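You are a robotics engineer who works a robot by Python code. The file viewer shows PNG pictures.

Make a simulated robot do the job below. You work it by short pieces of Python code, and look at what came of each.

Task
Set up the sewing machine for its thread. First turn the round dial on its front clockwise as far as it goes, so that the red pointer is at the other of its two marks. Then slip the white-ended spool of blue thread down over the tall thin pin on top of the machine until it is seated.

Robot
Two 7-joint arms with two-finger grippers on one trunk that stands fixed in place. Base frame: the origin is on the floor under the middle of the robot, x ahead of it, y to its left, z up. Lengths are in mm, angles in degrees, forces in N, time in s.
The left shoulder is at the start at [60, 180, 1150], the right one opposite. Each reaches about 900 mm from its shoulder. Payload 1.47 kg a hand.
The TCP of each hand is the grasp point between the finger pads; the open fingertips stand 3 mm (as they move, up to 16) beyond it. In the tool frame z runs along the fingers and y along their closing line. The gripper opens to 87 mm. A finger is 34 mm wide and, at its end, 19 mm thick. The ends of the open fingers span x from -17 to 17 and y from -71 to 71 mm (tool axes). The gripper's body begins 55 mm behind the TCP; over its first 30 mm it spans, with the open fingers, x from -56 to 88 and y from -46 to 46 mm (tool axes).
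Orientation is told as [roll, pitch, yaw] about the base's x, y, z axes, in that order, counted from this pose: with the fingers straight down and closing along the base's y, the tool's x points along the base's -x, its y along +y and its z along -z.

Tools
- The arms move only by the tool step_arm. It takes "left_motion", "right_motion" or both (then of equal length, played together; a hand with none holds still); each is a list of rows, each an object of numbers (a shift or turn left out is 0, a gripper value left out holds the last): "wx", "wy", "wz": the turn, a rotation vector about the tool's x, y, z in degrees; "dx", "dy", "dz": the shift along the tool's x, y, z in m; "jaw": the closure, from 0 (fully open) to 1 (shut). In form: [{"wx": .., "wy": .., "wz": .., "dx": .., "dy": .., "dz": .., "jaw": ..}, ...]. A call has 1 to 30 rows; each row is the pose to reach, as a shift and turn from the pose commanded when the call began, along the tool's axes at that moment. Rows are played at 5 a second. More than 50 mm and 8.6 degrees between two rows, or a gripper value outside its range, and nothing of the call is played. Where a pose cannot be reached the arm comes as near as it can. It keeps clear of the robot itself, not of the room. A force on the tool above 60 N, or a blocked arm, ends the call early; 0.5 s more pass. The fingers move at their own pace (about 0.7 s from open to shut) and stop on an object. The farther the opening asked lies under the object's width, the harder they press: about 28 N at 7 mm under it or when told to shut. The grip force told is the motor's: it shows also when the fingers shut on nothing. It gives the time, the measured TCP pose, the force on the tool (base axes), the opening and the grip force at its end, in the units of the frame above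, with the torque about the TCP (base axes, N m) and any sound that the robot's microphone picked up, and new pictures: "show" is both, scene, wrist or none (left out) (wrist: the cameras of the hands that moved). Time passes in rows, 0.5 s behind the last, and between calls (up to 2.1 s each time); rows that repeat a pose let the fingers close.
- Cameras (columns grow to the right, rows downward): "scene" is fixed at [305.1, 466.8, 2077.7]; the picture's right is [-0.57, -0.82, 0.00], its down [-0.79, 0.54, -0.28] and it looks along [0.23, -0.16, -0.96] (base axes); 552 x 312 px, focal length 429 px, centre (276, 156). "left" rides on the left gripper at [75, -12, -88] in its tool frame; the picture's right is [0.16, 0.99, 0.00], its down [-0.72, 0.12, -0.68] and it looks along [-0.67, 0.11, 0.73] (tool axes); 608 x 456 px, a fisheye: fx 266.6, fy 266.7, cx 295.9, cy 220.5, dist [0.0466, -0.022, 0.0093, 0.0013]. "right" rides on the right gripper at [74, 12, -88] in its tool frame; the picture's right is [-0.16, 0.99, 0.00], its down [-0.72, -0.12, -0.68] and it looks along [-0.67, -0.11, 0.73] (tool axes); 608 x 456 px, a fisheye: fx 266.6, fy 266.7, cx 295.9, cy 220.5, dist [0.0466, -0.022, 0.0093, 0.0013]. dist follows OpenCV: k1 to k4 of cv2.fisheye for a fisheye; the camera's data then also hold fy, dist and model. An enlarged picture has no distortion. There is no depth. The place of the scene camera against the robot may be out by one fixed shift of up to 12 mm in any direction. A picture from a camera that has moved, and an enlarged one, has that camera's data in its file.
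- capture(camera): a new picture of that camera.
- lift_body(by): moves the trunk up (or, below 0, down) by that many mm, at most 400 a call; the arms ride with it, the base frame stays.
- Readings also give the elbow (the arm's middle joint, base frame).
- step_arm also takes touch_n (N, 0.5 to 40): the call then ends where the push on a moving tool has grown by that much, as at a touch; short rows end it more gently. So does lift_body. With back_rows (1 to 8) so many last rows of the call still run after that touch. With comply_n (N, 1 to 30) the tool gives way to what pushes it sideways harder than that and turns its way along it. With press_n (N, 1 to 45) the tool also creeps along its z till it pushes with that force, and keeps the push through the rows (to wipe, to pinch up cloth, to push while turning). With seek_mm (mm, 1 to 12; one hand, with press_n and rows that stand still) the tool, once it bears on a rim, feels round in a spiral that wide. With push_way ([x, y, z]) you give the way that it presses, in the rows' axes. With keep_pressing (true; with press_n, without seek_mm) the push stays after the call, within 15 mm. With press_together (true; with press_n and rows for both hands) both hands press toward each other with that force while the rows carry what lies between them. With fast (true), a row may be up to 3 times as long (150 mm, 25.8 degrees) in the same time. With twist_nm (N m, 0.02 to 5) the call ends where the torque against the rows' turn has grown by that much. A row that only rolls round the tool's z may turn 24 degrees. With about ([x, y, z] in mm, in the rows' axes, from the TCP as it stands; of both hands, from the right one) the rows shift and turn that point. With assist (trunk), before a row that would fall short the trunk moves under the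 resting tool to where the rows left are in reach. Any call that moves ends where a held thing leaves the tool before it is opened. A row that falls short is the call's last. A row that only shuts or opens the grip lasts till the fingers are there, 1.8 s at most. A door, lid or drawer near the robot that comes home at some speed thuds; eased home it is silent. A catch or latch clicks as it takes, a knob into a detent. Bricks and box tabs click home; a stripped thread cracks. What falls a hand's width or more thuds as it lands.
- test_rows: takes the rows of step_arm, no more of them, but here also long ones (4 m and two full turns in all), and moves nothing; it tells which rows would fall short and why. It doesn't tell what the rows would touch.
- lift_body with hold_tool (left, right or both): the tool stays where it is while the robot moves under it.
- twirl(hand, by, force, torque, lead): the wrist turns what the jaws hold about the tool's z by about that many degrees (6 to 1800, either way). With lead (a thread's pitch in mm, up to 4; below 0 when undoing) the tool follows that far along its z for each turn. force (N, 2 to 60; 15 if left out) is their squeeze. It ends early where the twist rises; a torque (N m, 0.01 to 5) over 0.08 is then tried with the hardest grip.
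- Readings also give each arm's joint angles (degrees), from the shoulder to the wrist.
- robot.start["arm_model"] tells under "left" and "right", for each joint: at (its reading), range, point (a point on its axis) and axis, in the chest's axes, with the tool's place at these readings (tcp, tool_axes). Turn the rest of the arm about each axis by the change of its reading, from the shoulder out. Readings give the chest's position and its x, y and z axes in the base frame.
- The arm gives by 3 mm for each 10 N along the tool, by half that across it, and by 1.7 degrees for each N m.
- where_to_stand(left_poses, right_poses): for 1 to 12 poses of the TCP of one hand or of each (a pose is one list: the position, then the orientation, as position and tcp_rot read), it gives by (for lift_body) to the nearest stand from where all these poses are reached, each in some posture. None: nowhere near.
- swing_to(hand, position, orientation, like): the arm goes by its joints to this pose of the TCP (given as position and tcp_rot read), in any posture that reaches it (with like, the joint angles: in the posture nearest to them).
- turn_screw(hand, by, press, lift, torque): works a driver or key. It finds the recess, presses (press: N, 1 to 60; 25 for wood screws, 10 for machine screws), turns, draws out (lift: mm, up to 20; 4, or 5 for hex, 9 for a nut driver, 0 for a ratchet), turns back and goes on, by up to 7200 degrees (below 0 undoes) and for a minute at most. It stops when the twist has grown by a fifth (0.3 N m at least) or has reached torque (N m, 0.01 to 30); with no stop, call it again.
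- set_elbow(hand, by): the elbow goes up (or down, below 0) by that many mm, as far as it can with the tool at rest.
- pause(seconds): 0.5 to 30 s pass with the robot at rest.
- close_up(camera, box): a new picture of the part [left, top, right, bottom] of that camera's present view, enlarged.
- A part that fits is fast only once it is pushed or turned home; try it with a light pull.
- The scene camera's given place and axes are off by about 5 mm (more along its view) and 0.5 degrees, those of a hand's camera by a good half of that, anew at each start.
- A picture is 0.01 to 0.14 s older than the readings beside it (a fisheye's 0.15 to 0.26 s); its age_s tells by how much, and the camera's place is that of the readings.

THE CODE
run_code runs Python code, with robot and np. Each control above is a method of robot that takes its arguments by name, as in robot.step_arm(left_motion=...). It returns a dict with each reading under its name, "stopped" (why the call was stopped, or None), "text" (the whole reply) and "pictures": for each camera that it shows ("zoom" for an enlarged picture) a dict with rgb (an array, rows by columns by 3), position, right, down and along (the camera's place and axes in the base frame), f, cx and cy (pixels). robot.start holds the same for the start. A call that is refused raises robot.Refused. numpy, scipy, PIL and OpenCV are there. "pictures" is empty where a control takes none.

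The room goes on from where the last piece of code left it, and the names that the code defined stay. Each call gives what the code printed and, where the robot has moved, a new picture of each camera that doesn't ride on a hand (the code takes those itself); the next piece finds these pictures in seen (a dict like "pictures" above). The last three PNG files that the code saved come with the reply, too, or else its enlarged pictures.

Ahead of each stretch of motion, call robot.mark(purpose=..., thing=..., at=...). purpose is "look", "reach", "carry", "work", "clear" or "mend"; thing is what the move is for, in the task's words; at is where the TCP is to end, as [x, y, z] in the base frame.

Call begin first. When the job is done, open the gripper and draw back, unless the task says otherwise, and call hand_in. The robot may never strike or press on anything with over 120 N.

Request:
begin()

```text
The code runs in /workdir/runs/start0.
clock: 0.0
left_position: [339.5, 374.6, 1405.4]
left_tcp_rot: [-0.1, 0.1, 0.0]
left_contact_force: [-1.1, 0.3, -0.5]
left_torque: [-0.02, -0.01, 0.03]
left_finger_gap: 86.6
left_grasp_force: 0.0
left_joint angles: [15.1, -11.3, 7.0, 86.3, -18.9, 101.3, -12.6]
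left_elbow: [28.0, 289.1, 1496.2]
right_position: [393.9, 6.5, 1457.4]
right_tcp_rot: [0.0, 0.0, 0.0]
right_contact_force: [0.1, 1.0, 0.0]
right_torque: [0.0, 0.01, -0.01]
right_finger_gap: 87.0
right_grasp_force: 0.0
right_joint angles: [-54.3, 18.7, -12.0, 65.6, -11.5, 109.5, 39.9]
right_elbow: [155.7, -184.8, 1503.9]
trunk travel left (down, up): [-149.0, 81.0]
chest position: [30.9, -0.2, 1149.0]
chest axes: [[1.0, 0.0, 0.0], [0.0, 1.0, 0.0], [0.0, 0.0, 1.0]]
at 0 s; pictures: scene
```

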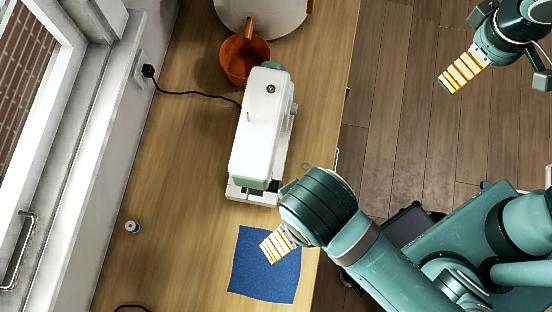

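```python
from PIL import Image
import json
print(robot.start.keys())
print(robot.start['arm_model'])
def save(p,name,scale=1):
    im=Image.fromarray(np.asarray(p['rgb']).astype(np.uint8))
    if scale!=1: im=im.resize((int(im.width*scale),int(im.height*scale)),Image.LANCZOS)
    im.save(name)
L0=robot.capture(camera='left')['pictures']['left']
R0=robot.capture(camera='right')['pictures']['right']
S0=robot.capture(camera='scene')['pictures']['scene']
for p in (L0,R0,S0): print({k:v for k,v in p.items() if k!='rgb'})
save(L0,'l.png',1.5);save(R0,'r.png',1.5);save(S0,'s.png',2)
```

```text
dict_keys(['stopped', 'text', 'clock', 'left_position', 'left_tcp_rot', 'left_contact_force', 'left_torque', 'left_finger_gap', 'left_grasp_force', 'left_joint angles', 'left_elbow', 'right_position', 'right_tcp_rot', 'right_contact_force', 'right_torque', 'right_finger_gap', 'right_grasp_force', 'right_joint angles', 'right_elbow', 'trunk travel left (down, up)', 'chest position', 'chest axes', 'pictures', 'arm_model'])
{'left': {'at': [15.14, -11.34, 6.98, 86.32, -18.85, 101.33, -12.58], 'range': [[-129.0, 129.0], [-84.0, 118.0], [-147.0, 147.0], [2.0, 147.0], [-164.0, 164.0], [-115.0, 115.0], [-172.0, 172.0]], 'point': [[30.0, 122.9, -155.6], [30.0, 179.7, 0.0], [9.3, 211.1, 102.5], [-2.6, 291.9, 346.8], [90.8, 325.1, 402.7], [309.5, 373.9, 447.6], [309.5, 373.9, 377.6]], 'axis': [[0.0, 0.3429, 0.9394], [-0.2612, 0.9068, -0.331], [0.1897, -0.288, -0.9387], [-0.1443, 0.9375, -0.3168], [-0.957, -0.2136, -0.1963], [-0.2179, 0.976, 0.0001], [0.0001, -0.0001, 1.0]], 'slides': [False, False, False, False, False, False, False], 'tcp': [309.5, 373.9, 255.2], 'tool_axes': [[-1.0, 0.0, 0.0001], [0.0, 1.0, 0.0001], [-0.0001, 0.0001, -1.0]]}, 'right': {'at': [-54.31, 18.7, -11.95, 65.6, -11.5,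 109.45, 39.92], 'range': [[-129.0, 129.0], [-84.0, 118.0], [-147.0, 147.0], [2.0, 147.0], [-164.0, 164.0], [-115.0, 115.0], [-172.0, 172.0]], 'point': [[30.0, -122.9, -155.6], [30.0, -179.7, 0.0], [50.4, -188.5, 106.9], [124.7, -182.6, 353.5], [197.8, -131.1, 424.0], [362.9, 7.2, 500.2], [363.0, 7.2, 430.2]], 'axis': [[0.0, 0.3429, -0.9394], [-0.8122, 0.548, 0.2], [0.187, -0.0802, 0.9791], [-0.6801, 0.7086, 0.188], [0.7228, 0.6053, 0.3334], [-0.642, 0.7667, -0.0001], [0.0004, 0.0002, -1.0]], 'slides': [False, False, False, False, False, False, False], 'tcp': [363.0, 7.2, 307.8], 'tool_axes': [[-1.0, -0.0003, -0.0004], [-0.0003, 1.0, 0.0002], [0.0004, 0.0002, -1.0]]}}
{'position': array([ 265.1,  363.5, 1492.7]), 'right': array([-1.578e-01,  9.874e-01, -7.000e-04]), 'down': array([0.7243, 0.1162, 0.6796]), 'along': array([ 0.6713,  0.1067, -0.7335]), 'f': 266.6, 'cx': 295.9, 'cy': 220.5, 'fy': 266.7, 'dist': array([ 0.0466, -0.022 ,  0.0093,  0.0013]), 'model': 'fisheye', 'age_s': 0.21}
{'position': array([ 319.8,   20. , 1545.3]), 'right': array([0.1591, 0.9873, 0.0013]), 'down': array([ 0.7232, -0.1174,  0.6806]), 'along': array([ 0.6721, -0.1073, -0.7327]), 'f': 266.6, 'cx': 295.9, 'cy': 220.5, 'fy': 266.7, 'dist': array([ 0.0466, -0.022 ,  0.0093,  0.0013]), 'model': 'fisheye', 'age_s': 0.227}
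{'position': array([ 305.1,  466.8, 2077.7]), 'right': array([-0.5672, -0.8235,  0.    ]), 'down': array([-0.79  ,  0.5441, -0.2826]), 'along': array([ 0.2327, -0.1603, -0.9592]), 'f': 428.6, 'cx': 276.0, 'cy': 156.0, 'age_s': 0.121}
at 0 s; pictures: l.png, r.png, s.png
```

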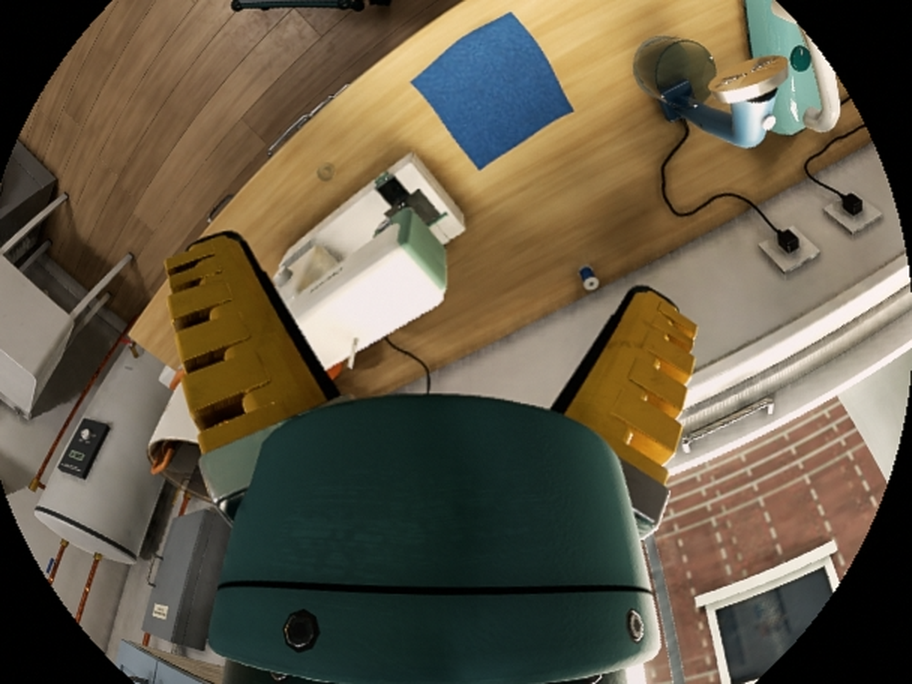

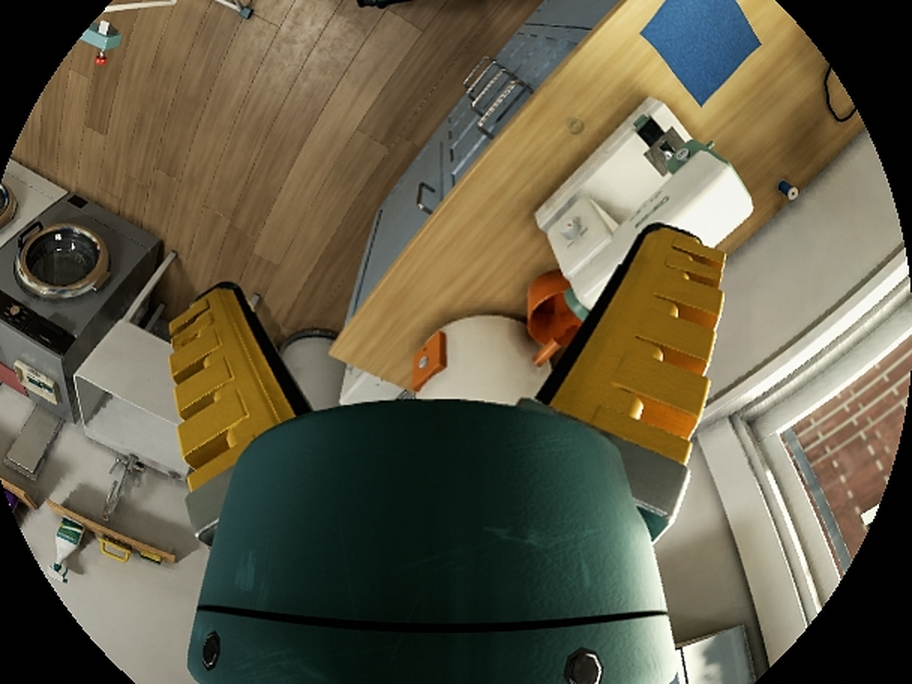

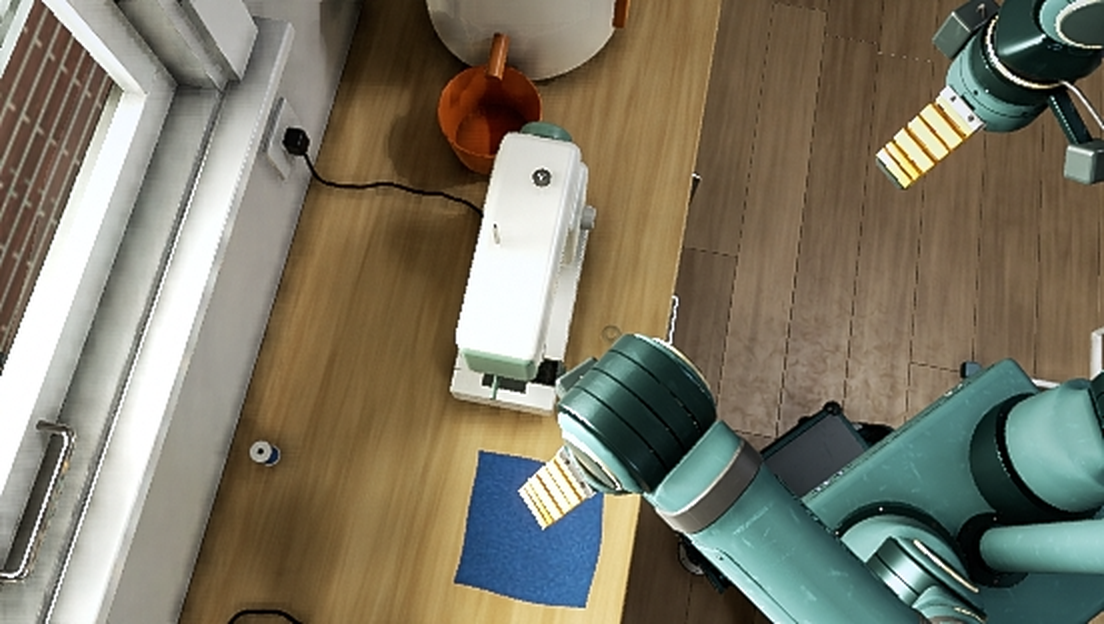

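```python
import cv2
def zoom(cam,box,name=None):
    p=robot.close_up(camera=cam,box=box)['pictures']['zoom']
    if name: save(p,name)
    print(name,p['rgb'].shape,{k:v for k,v in p.items() if k!='rgb'})
    return p
def ray(p,u,v):
    if p.get('model')=='fisheye':
        K=np.array([[p['f'],0,p['cx']],[0,p['fy'],p['cy']],[0,0,1.]])
        xy=cv2.fisheye.undistortPoints(np.array([[[u,v]]],float),K,np.array(p['dist'],float))[0,0]
    else:
        xy=[(u-p['cx'])/p['f'],(v-p['cy'])/p.get('fy',p['f'])]
    d=np.array(p['right'])*xy[0]+np.array(p['down'])*xy[1]+np.array(p['along'])
    return np.array(p['position'],float),d/np.linalg.norm(d)
def proj(p,X):
    d=np.array(X,float)-np.array(p['position'])
    c=np.array([d@p['right'],d@p['down'],d@p['along']])
    if p.get('model')=='fisheye':
        r=np.hypot(c[0],c[1]);th=np.arctan2(r,c[2]);k=p['dist']
        td=th*(1+k[0]*th**2+k[1]*th**4+k[2]*th**6+k[3]*th**8)
        return np.array([p['cx']+p['f']*td*c[0]/r,p['cy']+p['fy']*td*c[1]/r])
    return np.array([p['cx']+p['f']*c[0]/c[2],p['cy']+p.get('fy',p['f'])*c[1]/c[2]])
def tri(obs):
    A=np.zeros((3,3));b=np.zeros(3);rs=[ray(*o) for o in obs]
    for o,d in rs:
        M=np.eye(3)-np.outer(d,d);A+=M;b+=M@o
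    X=np.linalg.solve(A,b)
    return X,[round(float(np.linalg.norm(np.cross(X-o,d))),1) for o,d in rs]
def onz(p,u,v,z):
    o,d=ray(p,u,v);return o+d*(z-o[2])/d[2]
np.set_printoptions(precision=2,suppress=True)
Zs=zoom('scene',[200,50,320,220],'zs.png')
Zl=zoom('left',[170,90,320,260],'zl.png')
Zr=zoom('right',[345,55,510,215],'zr.png')
```

```text
zs.png (312, 552, 3) {'position': array([ 305.1,  466.8, 2077.7]), 'right': array([-0.57, -0.82,  0.  ]), 'down': array([-0.79,  0.54, -0.28]), 'along': array([ 0.23, -0.16, -0.96]), 'f': 786.6, 'cx': 305.4, 'cy': 194.5, 'age_s': 0.121}
zl.png (608, 608, 3) {'position': array([ 265.1,  363.5, 1492.7]), 'right': array([-0.16,  0.99, -0.  ]), 'down': array([0.72, 0.12, 0.68]), 'along': array([ 0.67,  0.11, -0.73]), 'f': 835.5, 'cx': 492.2, 'cy': 474.6, 'age_s': 0.21}
zr.png (608, 608, 3) {'position': array([ 319.8,   20. , 1545.3]), 'right': array([0.16, 0.99, 0.  ]), 'down': array([ 0.72, -0.12,  0.68]), 'along': array([ 0.67, -0.11, -0.73]), 'f': 609.5, 'cx': -113.5, 'cy': 588.9, 'age_s': 0.227}
at 0 s; pictures: zs.png, zl.png, zr.png
```

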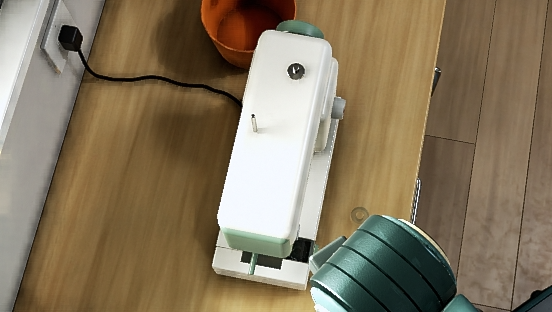

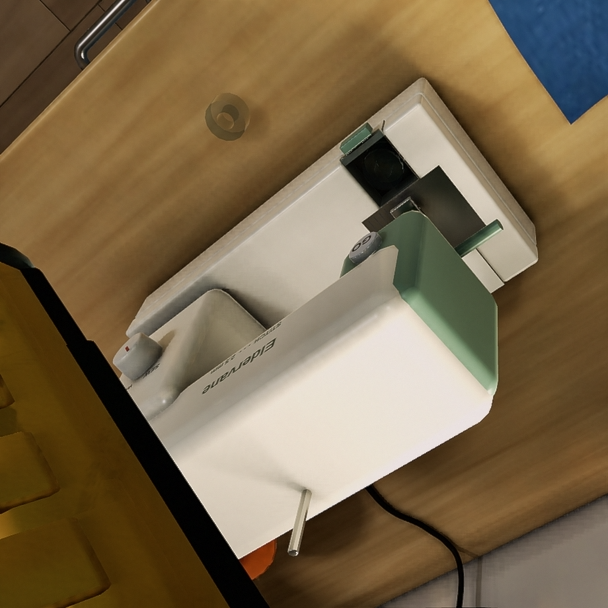

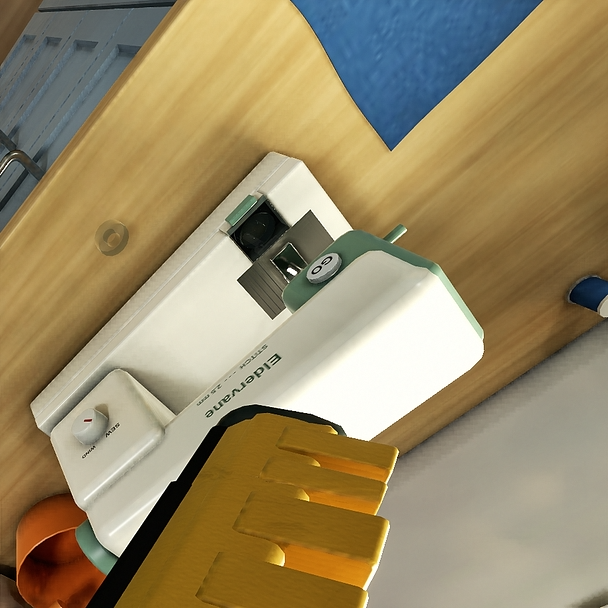

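```python
Ds=zoom('scene',[268,90,320,125],'ds.png')
Dl=zoom('left',[175,165,215,205],'dl.png')
Dr=zoom('right',[362,130,406,174],'dr.png')
```

```text
ds.png (312, 552, 3) {'position': array([ 305.1,  466.8, 2077.7]), 'right': array([-0.57, -0.82,  0.  ]), 'down': array([-0.79,  0.54, -0.28]), 'along': array([ 0.23, -0.16, -0.96]), 'f': 3820.7, 'cx': 115.5, 'cy': 588.3, 'age_s': 0.121}
dl.png (608, 608, 3) {'position': array([ 265.1,  363.5, 1492.7]), 'right': array([-0.16,  0.99, -0.  ]), 'down': array([0.72, 0.12, 0.68]), 'along': array([ 0.67,  0.11, -0.73]), 'f': 2268.1, 'cx': 1212.7, 'cy': 626.3, 'age_s': 0.21}
dr.png (608, 608, 3) {'position': array([ 319.8,   20. , 1545.3]), 'right': array([0.16, 0.99, 0.  ]), 'down': array([ 0.72, -0.12,  0.68]), 'along': array([ 0.67, -0.11, -0.73]), 'f': 2268.1, 'cx': -496.6, 'cy': 927.2, 'age_s': 0.227}
at 0 s; pictures: ds.png, dl.png, dr.png
```

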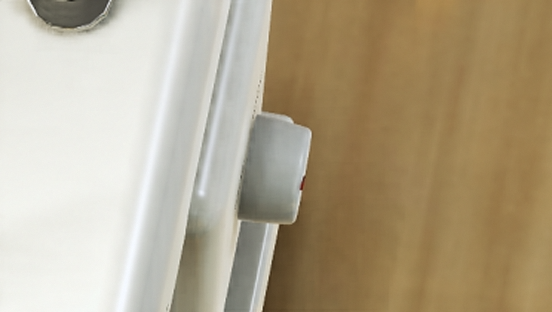

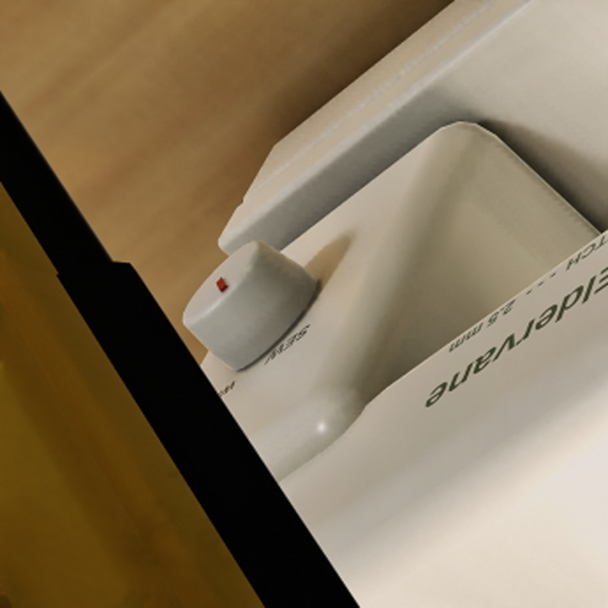

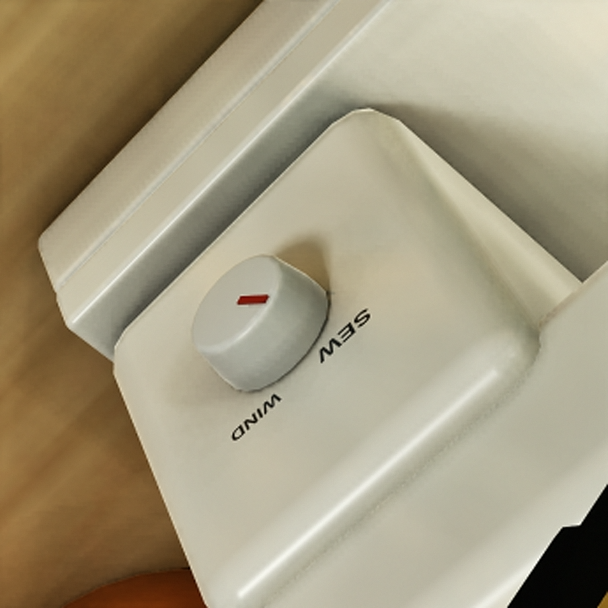

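```python
print('pointer',tri([(Dr,253,299),(Dl,222,284)]), tri([(Dr,253,299),(Dl,222,284),(Ds,303,183)]))
print('cloth corner',tri([(Zr,391,150),(Zl,571,123)]))
print('bobbin',tri([(Zr,112,238),(Zl,228,116)]),tri([(Zr,112,238),(Zl,228,116),(Zs,359,215)]))
print('GO',tri([(Zr,322,266),(Zl,364,245)]))
print('pin top',tri([(Zl,293,553),(Zs,253,115)]))
print('pin base',tri([(Zl,306,491),(Zs,255,131)]))
Ps=zoom('scene',[108,213,158,241],'ps.png')
Pl=zoom('left',[372,165,412,205],'pl.png')
Pr=zoom('right',[505,107,545,147],'pr.png')
```

```text
pointer (array([ 625.96,  166.52, 1011.54]), [1.9, 1.9]) (array([ 633.7 ,  166.9 , 1003.83]), [5.1, 3.3, 5.0])
cloth corner (array([475.52, 454.06, 878.65]), [1.3, 1.3])
bobbin (array([506.49, 211.82, 884.92]), [1.8, 1.8]) (array([513.71, 213.14, 874.59]), [6.1, 3.8, 7.5])
GO (array([ 507.19,  325.57, 1041.  ]), [1.5, 1.5])
pin top (array([ 650.6 ,  306.81, 1160.16]), [1.8, 1.8])
pin base (array([ 650.12,  306.98, 1107.54]), [2.9, 2.9])
ps.png (312, 552, 3) {'position': array([ 305.1,  466.8, 2077.7]), 'right': array([-0.57, -0.82,  0.  ]), 'down': array([-0.79,  0.54, -0.28]), 'along': array([ 0.23, -0.16, -0.96]), 'f': 4731.8, 'cx': 1854.7, 'cy': -627.8, 'age_s': 0.121}
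pl.png (608, 608, 3) {'position': array([ 265.1,  363.5, 1492.7]), 'right': array([-0.16,  0.99, -0.  ]), 'down': array([0.72, 0.12, 0.68]), 'along': array([ 0.67,  0.11, -0.73]), 'f': 2268.1, 'cx': -558.5, 'cy': 624.7, 'age_s': 0.21}
pr.png (608, 608, 3) {'position': array([ 319.8,   20. , 1545.3]), 'right': array([0.16, 0.99, 0.  ]), 'down': array([ 0.72, -0.12,  0.68]), 'along': array([ 0.67, -0.11, -0.73]), 'f': 1523.6, 'cx': -1515.2, 'cy': 1053.9, 'age_s': 0.227}
at 0 s; pictures: ps.png, pl.png, pr.png
```

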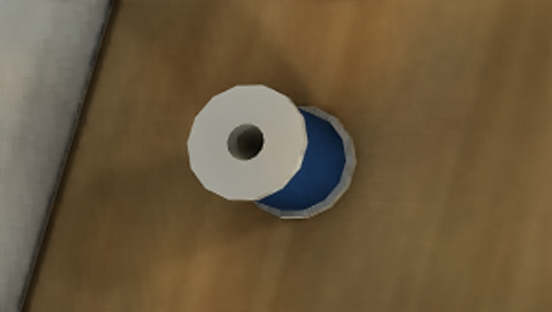

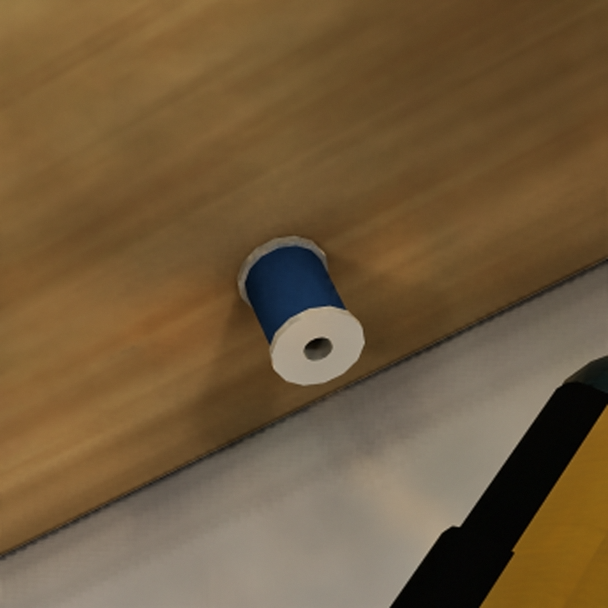

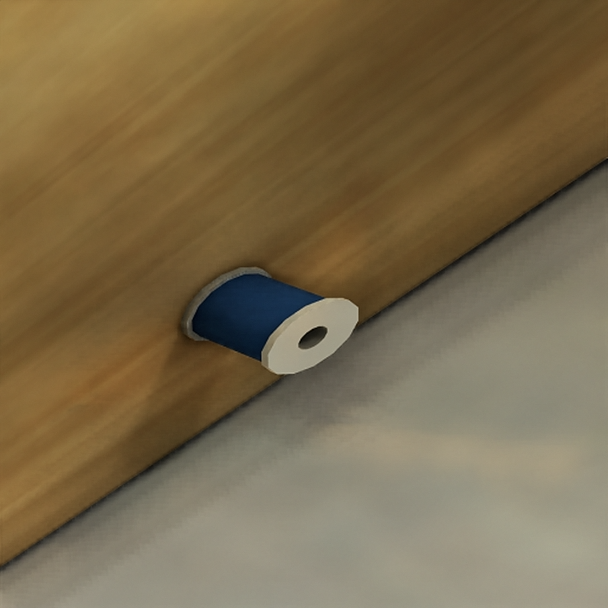

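```python
print('spool top',tri([(Pr,313,337),(Pl,318,349)]), tri([(Pr,313,337),(Pl,318,349),(Ps,245.5,142)]),tri([(Pl,318,349),(Ps,245.5,142)]))
for z in (875,):
    a=onz(Ps,115,0,z);b=onz(Ps,22,311,z);print('wall S',a,b,np.degrees(np.arctan2(*(a-b)[[1,0]])))
    a=onz(Pl,0,557,z);b=onz(Pl,607,259,z);print('wall L',a,b,np.degrees(np.arctan2(*(a-b)[[1,0]])))
    a=onz(Pr,0,567,z);b=onz(Pr,607,159,z);print('wall R',a,b,np.degrees(np.arctan2(*(a-b)[[1,0]])))
    a=onz(S0,360.5,0,z);b=onz(S0,310,311,z);print('edge S',a,b,np.degrees(np.arctan2(*(a-b)[[1,0]])))
    print('spool bottom',onz(Ps,299,162,z),onz(Pl,283,275,z),onz(Pr,228,305,z))
a=onz(Ps,188,145,915);b=onz(Ps,305,140,915);print(np.linalg.norm(a-b))
a=onz(Ps,228,143,915);b=onz(Ps,263,141,915);print(np.linalg.norm(a-b))
Ms=zoom('scene',[215,55,315,140],'ms.png')
Ms2=zoom('scene',[210,130,310,215],'ms2.png')
Ml=zoom('left',[215,212,260,257],'ml.png')
```

```text
spool top (array([632.97, 697.74, 916.64]), [0.6, 0.6]) (array([645.4 , 710.36, 901.77]), [6.4, 3.3, 6.9]) (array([656.19, 715.58, 884.09]), [2.2, 2.2])
wall S [711.06 725.83 875.  ] [655.33 782.62 875.  ] -45.543752008048514
wall L [765.53 647.27 875.  ] [611.82 799.52 875.  ] -44.724664846311015
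wall R [743.08 664.28 875.  ] [597.8  812.55 875.  ] -45.58472815013792
edge S [ 878.7 -264.5  875. ] [194.06 434.1  875.  ] -45.57808296734419
spool bottom [648.47 707.33 875.  ] [634.21 698.76 875.  ] [633.43 699.27 875.  ]
28.50768332334134
8.522512110422738
ms.png (312, 552, 3) {'position': array([ 305.1,  466.8, 2077.7]), 'right': array([-0.57, -0.82,  0.  ]), 'down': array([-0.79,  0.54, -0.28]), 'along': array([ 0.23, -0.16, -0.96]), 'f': 1573.2, 'cx': 316.4, 'cy': 370.7, 'age_s': 0.121}
ms2.png (312, 552, 3) {'position': array([ 305.1,  466.8, 2077.7]), 'right': array([-0.57, -0.82,  0.  ]), 'down': array([-0.79,  0.54, -0.28]), 'along': array([ 0.23, -0.16, -0.96]), 'f': 1573.2, 'cx': 334.7, 'cy': 95.4, 'age_s': 0.121}
ml.png (608, 608, 3) {'position': array([ 265.1,  363.5, 1492.7]), 'right': array([-0.16,  0.99, -0.  ]), 'down': array([0.72, 0.12, 0.68]), 'along': array([ 0.67,  0.11, -0.73]), 'f': 2268.1, 'cx': 813.0, 'cy': 180.6, 'age_s': 0.21}
at 0 s; pictures: ms.png, ms2.png, ml.png
```

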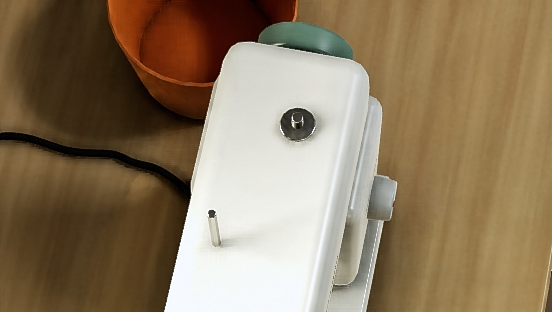

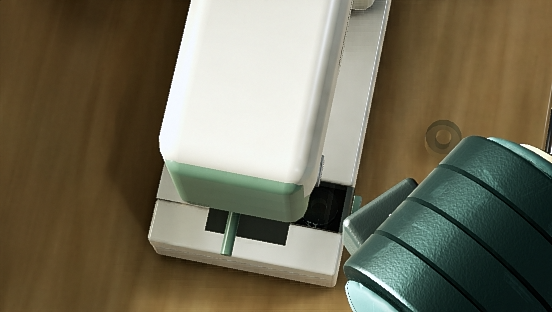

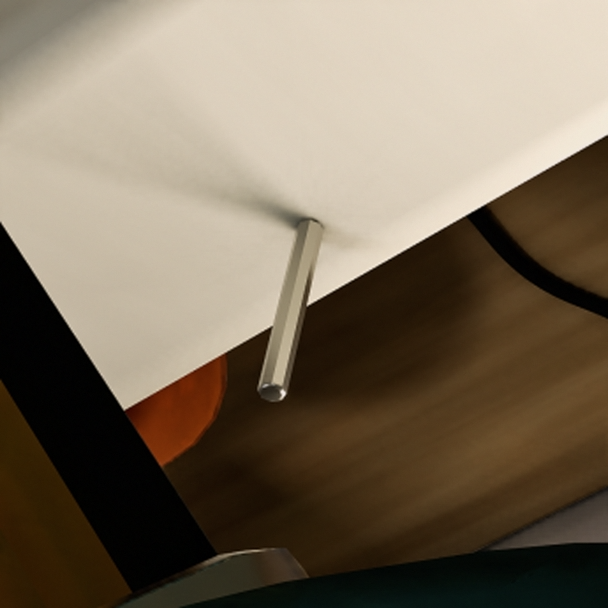

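```python
def hd(p,a,b,z):
    A=onz(p,*a,z);B=onz(p,*b,z);return A,B,np.degrees(np.arctan2(*(A-B)[[1,0]]))
print(hd(Zr,(30,405),(270,153),880))
print(hd(Dr,(40,237),(263,0),880))
print(hd(Zl,(150,297),(418,78),880))
print(hd(Dl,(277,146),(457,0),880))
print(hd(Ml,(125,410),(607,134),1115))
print(hd(Ms2,(190,0),(160,140),1115))
print(hd(Ms,(222,62),(165,311),1115))
# scene shift
from scipy.optimize import least_squares
pts=[([(Dr,253,299),(Dl,222,284)],(Ds,303,183)),([(Zr,112,238),(Zl,228,116)],(Ms2,443,137)),([(Pr,313,337),(Pl,318,349)],(Ps,245.5,142))]
def sh(p,s): 
    q=dict(p);q['position']=np.array(p['position'])+s;return q
for w,s in pts:
    X=tri(w)[0];print(X,onz(*s,X[2])-X)
s=np.array([-13,-4,0.])
print('pin top',tri([(Ml,272,393),(sh(Ms,s),212,214)]))
print('pin base',tri([(Ml,311,226),(sh(Ms,s),216.5,243)]))
print('winder',onz(sh(Ms,s),297,124,1125))
# dial
for uv in [(311,129),(296,223),(256,113),(238,218)]: print(onz(sh(Ds,s),*uv,1005))
print('dial face',tri([(Dr,232,309),(Dl,218,283)]))
```

```text
(array([668.4 , 133.92, 880.  ]), array([459.01, 346.4 , 880.  ]), np.float64(-45.420453572637676))
(array([666.55, 134.72, 880.  ]), array([602.74, 198.65, 880.  ]), np.float64(-45.05064039177284))
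(array([671.37, 138.42, 880.  ]), array([463.23, 342.53, 880.  ]), np.float64(-44.43962554580429))
(array([672.36, 136.3 , 880.  ]), array([613.64, 194.26, 880.  ]), np.float64(-44.62831854017747))
(array([ 715.48,  260.59, 1115.  ]), array([ 604.07,  370.89, 1115.  ]), np.float64(-44.71339017823099))
(array([ 645.17,  346.67, 1115.  ]), array([ 577.11,  413.62, 1115.  ]), np.float64(-44.531745049212816))
(array([ 754.36,  234.95, 1115.  ]), array([ 627.12,  363.58, 1115.  ]), np.float64(-45.31049103386332))
[ 625.96  166.52 1011.54] [10.35  3.77  0.  ]
[506.49 211.82 884.92] [11.79  4.99  0.  ]
[632.97 697.74 916.64] [15.27  9.63  0.  ]
pin top (array([ 629.04,  308.36, 1178.91]), [0.1, 0.1])
pin base (array([ 629.45,  308.35, 1128.81]), [0.2, 0.2])
winder [ 670.71  217.6  1125.  ]
[ 638.35  152.26 1005.  ]
[ 615.96  173.7  1005.  ]
[ 652.11  162.98 1005.  ]
[ 627.19  187.16 1005.  ]
dial face (array([ 631.18,  162.91, 1005.09]), [1.5, 1.5])
at 0 s; pictures: none, as the robot has not moved
```

```python
from scipy.spatial.transform import Rotation as Rot, Slerp
B0=np.diag([-1.,1,-1])
def Rof(rpy): return Rot.from_euler('xyz',rpy,degrees=True).as_matrix()@B0
def rpyof(R): return Rot.from_matrix(R@B0.T).as_euler('xyz',degrees=True)
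def Rz(d): return Rot.from_euler('z',d,degrees=True).as_matrix()
def pose(r,h): return np.array(r[h+'_position'],float),Rof(r[h+'_tcp_rot'])
def row(P0,R0_,P,R,jaw=None):
    d=R0_.T@(np.array(P)-P0)/1000;w=Rot.from_matrix(R0_.T@R).as_rotvec(degrees=True)
    r=dict(dx=float(d[0]),dy=float(d[1]),dz=float(d[2]),wx=float(w[0]),wy=float(w[1]),wz=float(w[2]))
    if jaw is not None:r['jaw']=float(jaw)
    return r
def ease(n,k=0.25):
    t=(np.arange(n)+.5)/n;v=np.minimum(1,np.minimum(t,1-t)/k);s=np.cumsum(v);return s/s[-1]
def line(P0,Ra,P1,Rb,n,jaw=None,ctrl=None):
    sl=Slerp([0,1],Rot.from_matrix([Ra,Rb]));out=[]
    for s in ease(n):
        s=min(s,1.)
        P=P0+(P1-P0)*s if ctrl is None else (1-s)**2*P0+2*s*(1-s)*np.array(ctrl)+s*s*P1
        out.append(row(P0,Ra,P,sl(s).as_matrix(),jaw))
    return out
a=np.array([1,1,0])/2**.5;l=np.array([-1,1,0])/2**.5;up=np.array([0,0,1.])
dial=np.array([630.5,163,1005])
Rd0=np.column_stack([-up,l,a]);print(np.linalg.det(Rd0))
Rd=Rd0@Rz(40)
PR,RR=pose(robot.start,'right')
pre=dial-70*a
rowsR=line(PR,RR,pre,Rd,20,jaw=0.3,ctrl=pre-70*a+up*60)
print(robot.test_rows(right_motion=rowsR+[row(PR,RR,dial+3*a,Rd),row(PR,RR,dial+3*a,Rd@Rz(50)),row(PR,RR,dial+3*a,Rd@Rz(100))])['text'])
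PL,RL=pose(robot.start,'left')
spool=np.array([633.5,698.5,903])
for tilt in (30,35,40):
    Rs=Rof([0,-tilt,45]);Rp=Rof([0,-tilt,25])
    print(tilt,Rs[:,2],robot.test_rows(left_motion=[row(PL,RL,spool-70*Rs[:,2],Rs),row(PL,RL,spool,Rs),row(PL,RL,spool+up*100-a*40,Rs),row(PL,RL,[600,500,1240],Rs),row(PL,RL,[629,308,1230],Rp),row(PL,RL,[629,308,1155],Rp)])['text'])
Ws=zoom('scene',[20,100,220,312],'ws.png')
Wl=zoom('left',[330,120,520,310],'wl.png')
```

```text
0.9999999999999999
every row is in reach
30 [ 0.35  0.35 -0.87] every row is in reach
35 [ 0.41  0.41 -0.82] every row is in reach
40 [ 0.45  0.45 -0.77] every row is in reach
ws.png (312, 552, 3) {'position': array([ 305.1,  466.8, 2077.7]), 'right': array([-0.57, -0.82,  0.  ]), 'down': array([-0.79,  0.54, -0.28]), 'along': array([ 0.23, -0.16, -0.96]), 'f': 630.8, 'cx': 406.2, 'cy': 82.4, 'age_s': 0.121}
wl.png (608, 608, 3) {'position': array([ 265.1,  363.5, 1492.7]), 'right': array([-0.16,  0.99, -0.  ]), 'down': array([0.72, 0.12, 0.68]), 'along': array([ 0.67,  0.11, -0.73]), 'f': 601.5, 'cx': -77.6, 'cy': 322.5, 'age_s': 0.21}
at 0 s; pictures: scene, ws.png, wl.png
```

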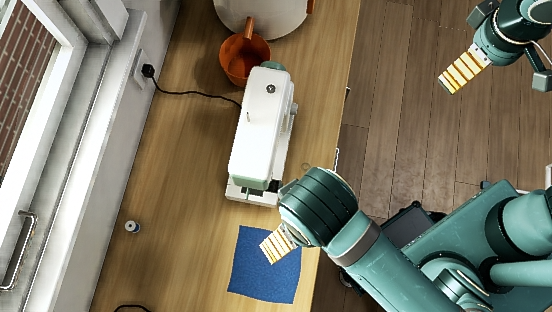

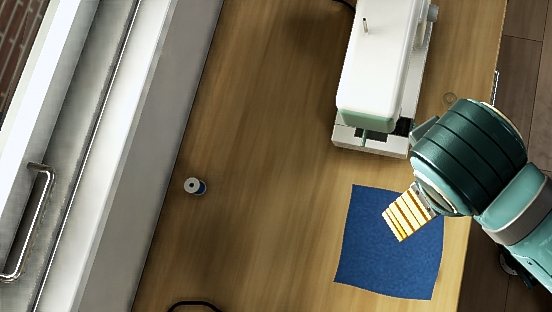

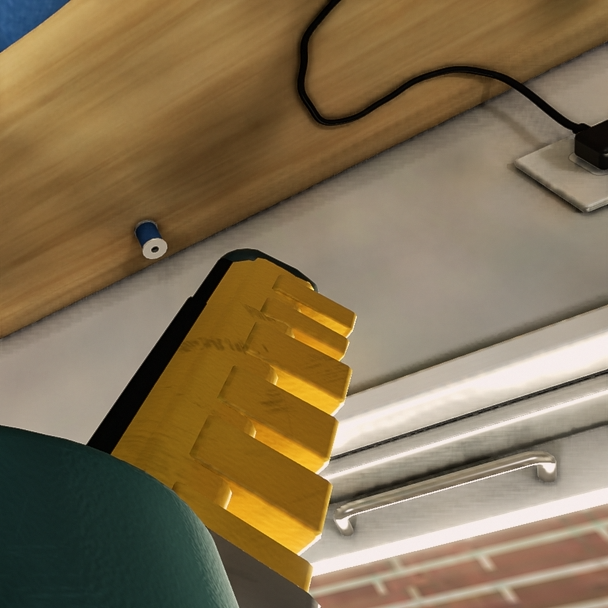

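```python
robot.mark(purpose='reach',thing='round dial',at=[float(v) for v in pre])
r=robot.step_arm(right_motion=rowsR,show='wrist')
print(r['text'])
R1=r['pictures']['right'];save(R1,'r1.png',1.5)
c=proj(R1,dial);print(c)
D1=zoom('right',[int(c[0]-60),int(c[1]-60),int(c[0]+60),int(c[1]+60)],'d1.png')
```

```text
clock: 4.4
left_position: [339.5, 374.6, 1405.4]
left_tcp_rot: [-0.1, 0.1, 0.0]
left_contact_force: [-0.3, 0.1, -0.3]
left_torque: [0.01, 0.03, 0.04]
left_finger_gap: 86.6
left_grasp_force: 0.0
left_joint angles: [15.1, -11.3, 7.0, 86.3, -18.9, 101.3, -12.6]
left_elbow: [28.0, 289.1, 1496.2]
right_position: [580.7, 115.5, 1006.5]
right_tcp_rot: [90.0, -50.0, -44.7]
right_contact_force: [-0.6, 0.6, -0.3]
right_torque: [-0.02, 0.0, 0.01]
right_finger_gap: 62.4
right_grasp_force: 3.3
right_joint angles: [-9.8, 61.3, 5.3, 115.0, -30.4, -70.2, 23.5]
right_elbow: [393.5, -172.6, 1304.4]
right joints allow a turn about the tool's z of: [260.0, -270.0]
trunk travel left (down, up): [-149.0, 81.0]
chest position: [30.9, -0.2, 1149.0]
chest axes: [[1.0, 0.0, 0.0], [0.0, 1.0, 0.0], [0.0, 0.0, 1.0]]
[295.1 140.8]
d1.png (608, 608, 3) {'position': array([478.5,  92.3, 955.9]), 'right': array([-0.46,  0.46,  0.76]), 'down': array([-0.09, -0.87,  0.48]), 'along': array([0.88, 0.16, 0.44]), 'f': 1198.7, 'cx': 308.3, 'cy': 700.0, 'age_s': 0.215}
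at 4 s; pictures: scene, r1.png, d1.png
```

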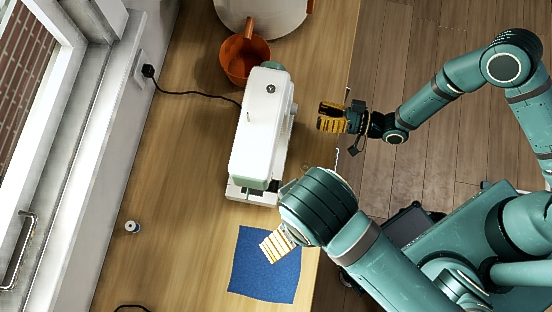

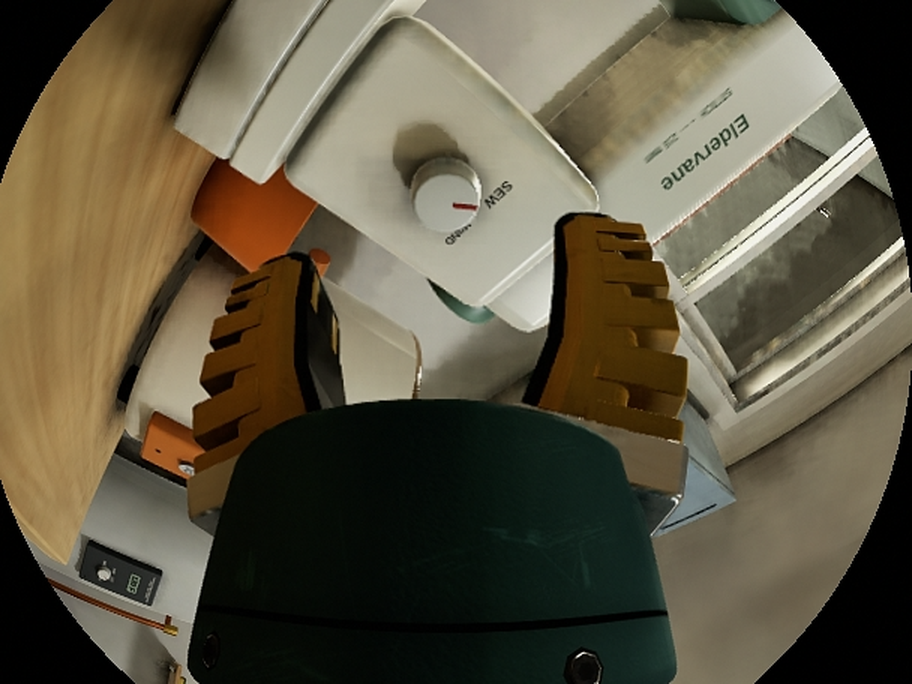

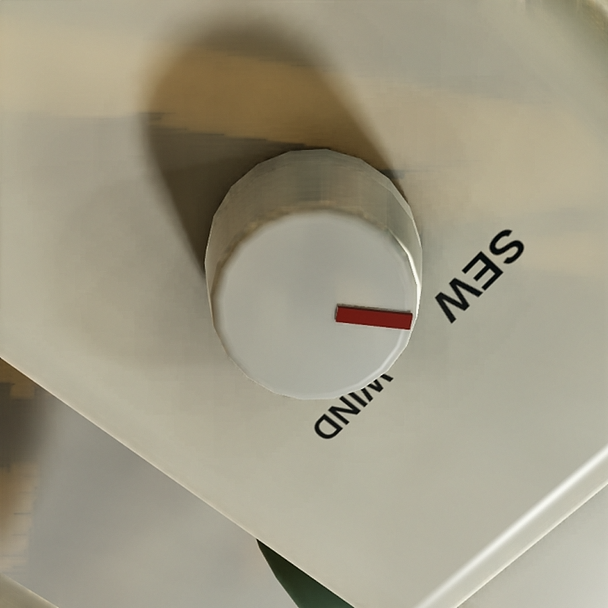

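```python
def al(X): return np.array([X@a,X@l,X[2]])
def ona(p,u,v,A):
    o,d=ray(p,u,v);return o+d*(A-o@a)/(d@a)
for nm,ob in dict(ptr=[(Dr,253,299),(D1,374,318)],ptr3=[(Dr,253,299),(D1,374,318),(Dl,222,284)],face=[(Dr,232,309),(D1,316,306)],sew=[(Dr,344,334),(D1,480,273)],sew3=[(Dr,344,334),(D1,480,273),(Dl,288,344)],D=[(Dr,238,433),(D1,328,425)]).items():
    X,e=tri(ob);print(nm,X,al(X),e)
A=561
outl=[(212,310),(222,346),(248,379),(286,398),(330,399),(371,385),(402,355),(419,316)]
pp=np.array([al(ona(D1,u,v,A+1.5))[1:] for u,v in outl])
f=least_squares(lambda q:np.linalg.norm(pp-q[:2],axis=1)-q[2],[*pp.mean(0),16]);print(f.x,f.fun)
outb=[(205,262),(212,220),(232,186),(262,163),(298,150),(335,151),(372,165),(401,191),(417,227)]
pb=np.array([al(ona(D1,u,v,579))[1:] for u,v in outb])
g=least_squares(lambda q:np.linalg.norm(pb-q[:2],axis=1)-q[2],[*pp.mean(0),16]);print(g.x,g.fun)
d=al(ona(D1,411,322,A))-al(ona(D1,337,314,A));print('pointer angle',np.degrees(np.arctan2(d[1],d[2])))
P,R=pose(r,'right');print(al(P),R[:,2]@l,R[2,2])
```

```text
ptr [ 623.99  166.97 1010.37] [ 559.29 -323.16 1010.37] [1.0, 1.0]
ptr3 [ 625.65  167.26 1011.36] [ 560.67 -324.13 1011.36] [1.9, 1.5, 2.3]
face [ 629.27  164.38 1003.93] [ 561.19 -328.72 1003.93] [1.9, 1.9]
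sew [ 629.78  186.59 1023.76] [ 577.26 -313.39 1023.76] [1.0, 1.0]
sew3 [ 631.36  186.87 1024.87] [ 578.58 -314.31 1024.87] [1.9, 1.7, 2.4]
D [ 654.5   162.42 1023.72] [ 577.65 -347.95 1023.72] [1.5, 1.5]
[-327.34 1004.11   14.4 ] [-0.1  -0.02  0.14  0.12 -0.16 -0.04 -0.08  0.13]
[-327.84 1004.37   16.09] [ 0.08 -0.04 -0.01 -0.11  0.02  0.01  0.07  0.11 -0.14]
pointer angle 34.38276378296634
[ 492.29 -328.95 1006.5 ] 0.005235963831419395 -2.220446049250313e-16
at 4 s; pictures: none, as the robot has not moved
```

```python
F1=zoom('right',[170,110,430,260],'f1.png')
from PIL import ImageDraw
im=Image.open('f1.png').convert('RGB').resize((1216,1216),Image.LANCZOS);dr=ImageDraw.Draw(im)
for y in (-31.2,31.2):
  for x in (17,10,0):
    for z in (0,5,10,15):
        u,v=proj(F1,P+R@np.array([x,y,z]))*2;dr.ellipse([u-2,v-2,u+2,v+2],fill='red' if z else 'cyan')
im.save('f1.png')
```

```text
f1.png (608, 608, 3) {'position': array([478.5,  92.3, 955.9]), 'right': array([-0.46,  0.46,  0.76]), 'down': array([-0.09, -0.87,  0.48]), 'along': array([0.88, 0.16, 0.44]), 'f': 547.1, 'cx': 292.6, 'cy': 389.5, 'age_s': 0.215}
at 4 s; pictures: f1.png
```

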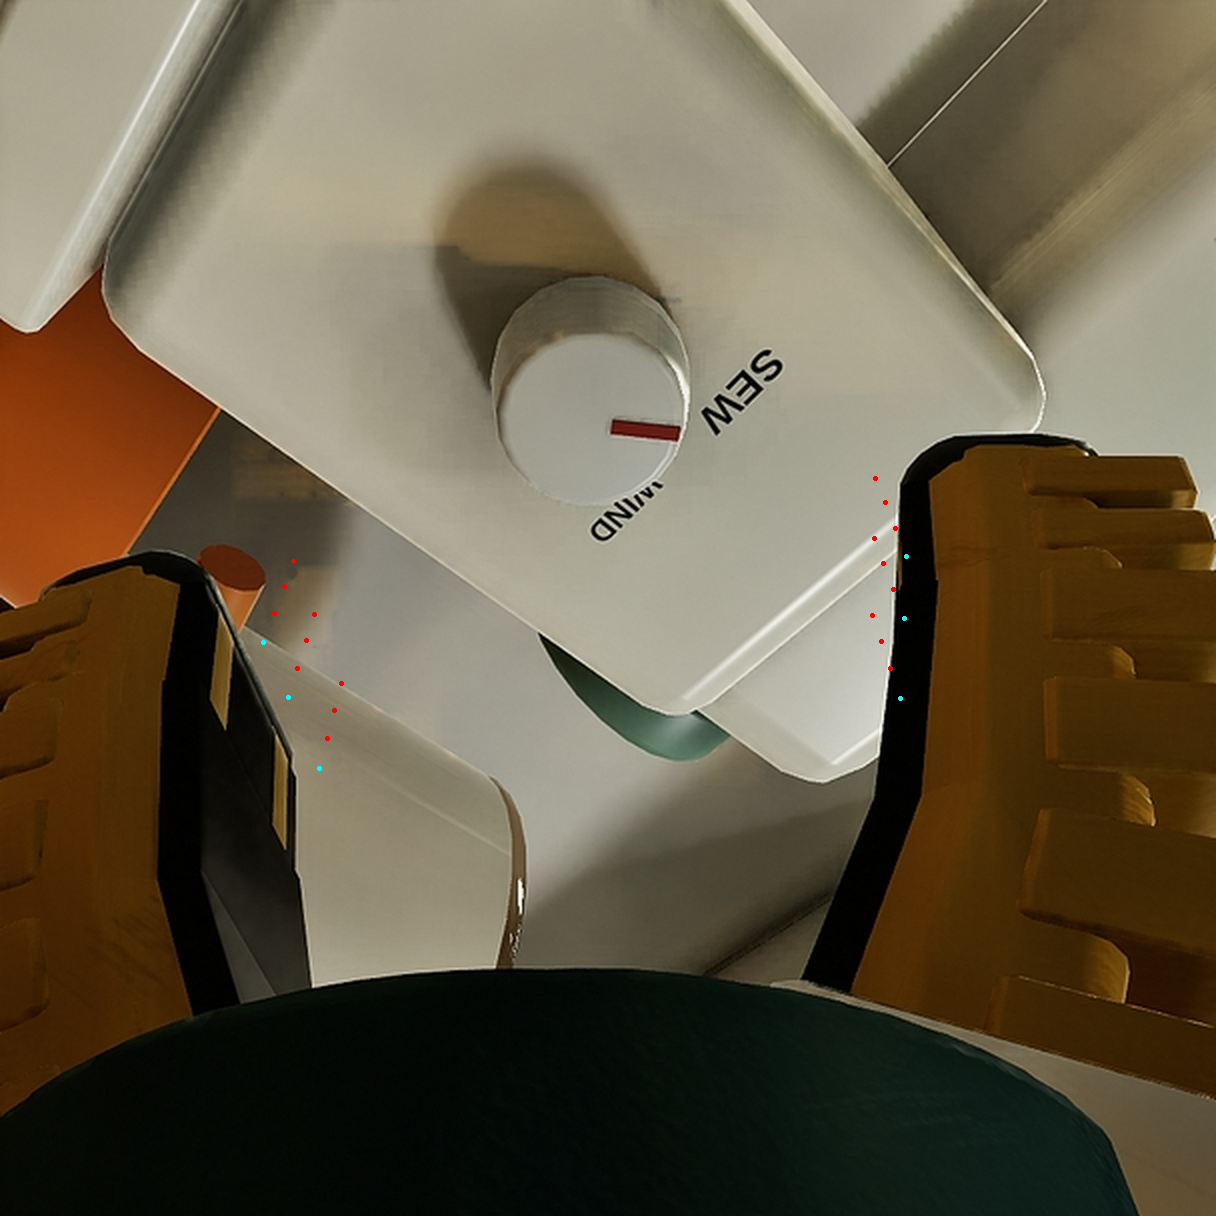

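```python
def tray(p,P,R,u,v):
    o,d=ray(p,u,v);return R.T@(o-P),R.T@d
for nm,(A_,B_) in dict(tip=[(207,575),(902,485)],kink=[(159,877),(920,797)],ytip=[(181,583),(932,484)],top=[(133,567),(968,448)]).items():
    out=[]
    for uv in (A_,B_):
        o,d=tray(F1,P,R,uv[0]/2,uv[1]/2);out.append(o+d*(17-o[0])/d[0])
    print(nm,out,(out[0]+out[1])/2)
G1=zoom('scene',[275,85,385,150],'g1.png')
H1=zoom('left',[130,130,220,220],'h1.png')
```

```text
tip [array([ 17.  , -41.13,  14.78]), array([17.  , 33.42, 13.02])] [17.   -3.86 13.9 ]
kink [array([ 17.  , -32.79, -30.83]), array([ 17.  ,  25.63, -31.25])] [ 17.    -3.58 -31.04]
ytip [array([ 17.  , -43.89,  13.85]), array([17.  , 36.25, 12.38])] [17.   -3.82 13.12]
top [array([ 17.  , -51.12,  18.92]), array([17.  , 41.31, 18.62])] [17.   -4.9  18.77]
g1.png (312, 552, 3) {'position': array([ 305.1,  466.8, 2077.7]), 'right': array([-0.57, -0.82,  0.  ]), 'down': array([-0.79,  0.54, -0.28]), 'along': array([ 0.23, -0.16, -0.96]), 'f': 2057.3, 'cx': 16.8, 'cy': 340.8, 'age_s': 0.109}
h1.png (608, 608, 3) {'position': array([ 265.1,  363.5, 1492.7]), 'right': array([-0.16,  0.99, -0.  ]), 'down': array([0.72, 0.12, 0.68]), 'along': array([ 0.67,  0.11, -0.73]), 'f': 1375.7, 'cx': 1008.6, 'cy': 580.3, 'age_s': 0.198}
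at 4 s; pictures: g1.png, h1.png
```

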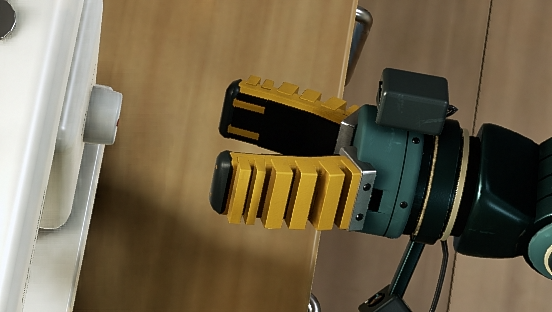

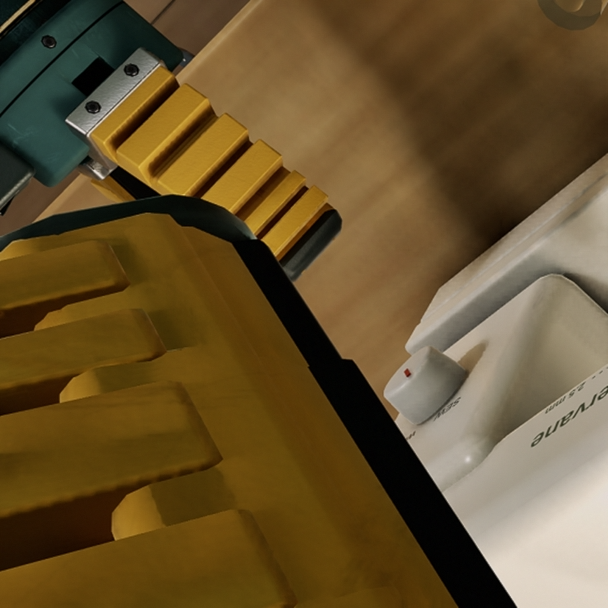

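```python
FL=zoom('left',[95,120,485,330],None);save(FL,'fl.png',2)
G2=zoom('scene',[280,92,360,137],None);save(G2,'g2.png',2)
for uv,z in [((222,107),983),((213,180),1030),((120,119),1005),((88,112),1005),((440,182),1006)]:
    print(al(onz(sh(G1,s),*uv,z)))
```

```text
None (608, 608, 3) {'position': array([ 265.1,  363.5, 1492.7]), 'right': array([-0.16,  0.99, -0.  ]), 'down': array([0.72, 0.12, 0.68]), 'along': array([ 0.67,  0.11, -0.73]), 'f': 325.9, 'cx': 317.0, 'cy': 295.8, 'age_s': 0.198}
None (312, 552, 3) {'position': array([ 305.1,  466.8, 2077.7]), 'right': array([-0.57, -0.82,  0.  ]), 'down': array([-0.79,  0.54, -0.28]), 'along': array([ 0.23, -0.16, -0.96]), 'f': 2957.4, 'cx': -27.6, 'cy': 442.4, 'age_s': 0.109}
[ 501.76 -355.37  983.  ]
[ 501.38 -291.74 1030.  ]
[ 557.6  -328.24 1005.  ]
[ 576.   -329.15 1005.  ]
[ 376.4  -322.88 1006.  ]
at 4 s; pictures: fl.png, g2.png
```

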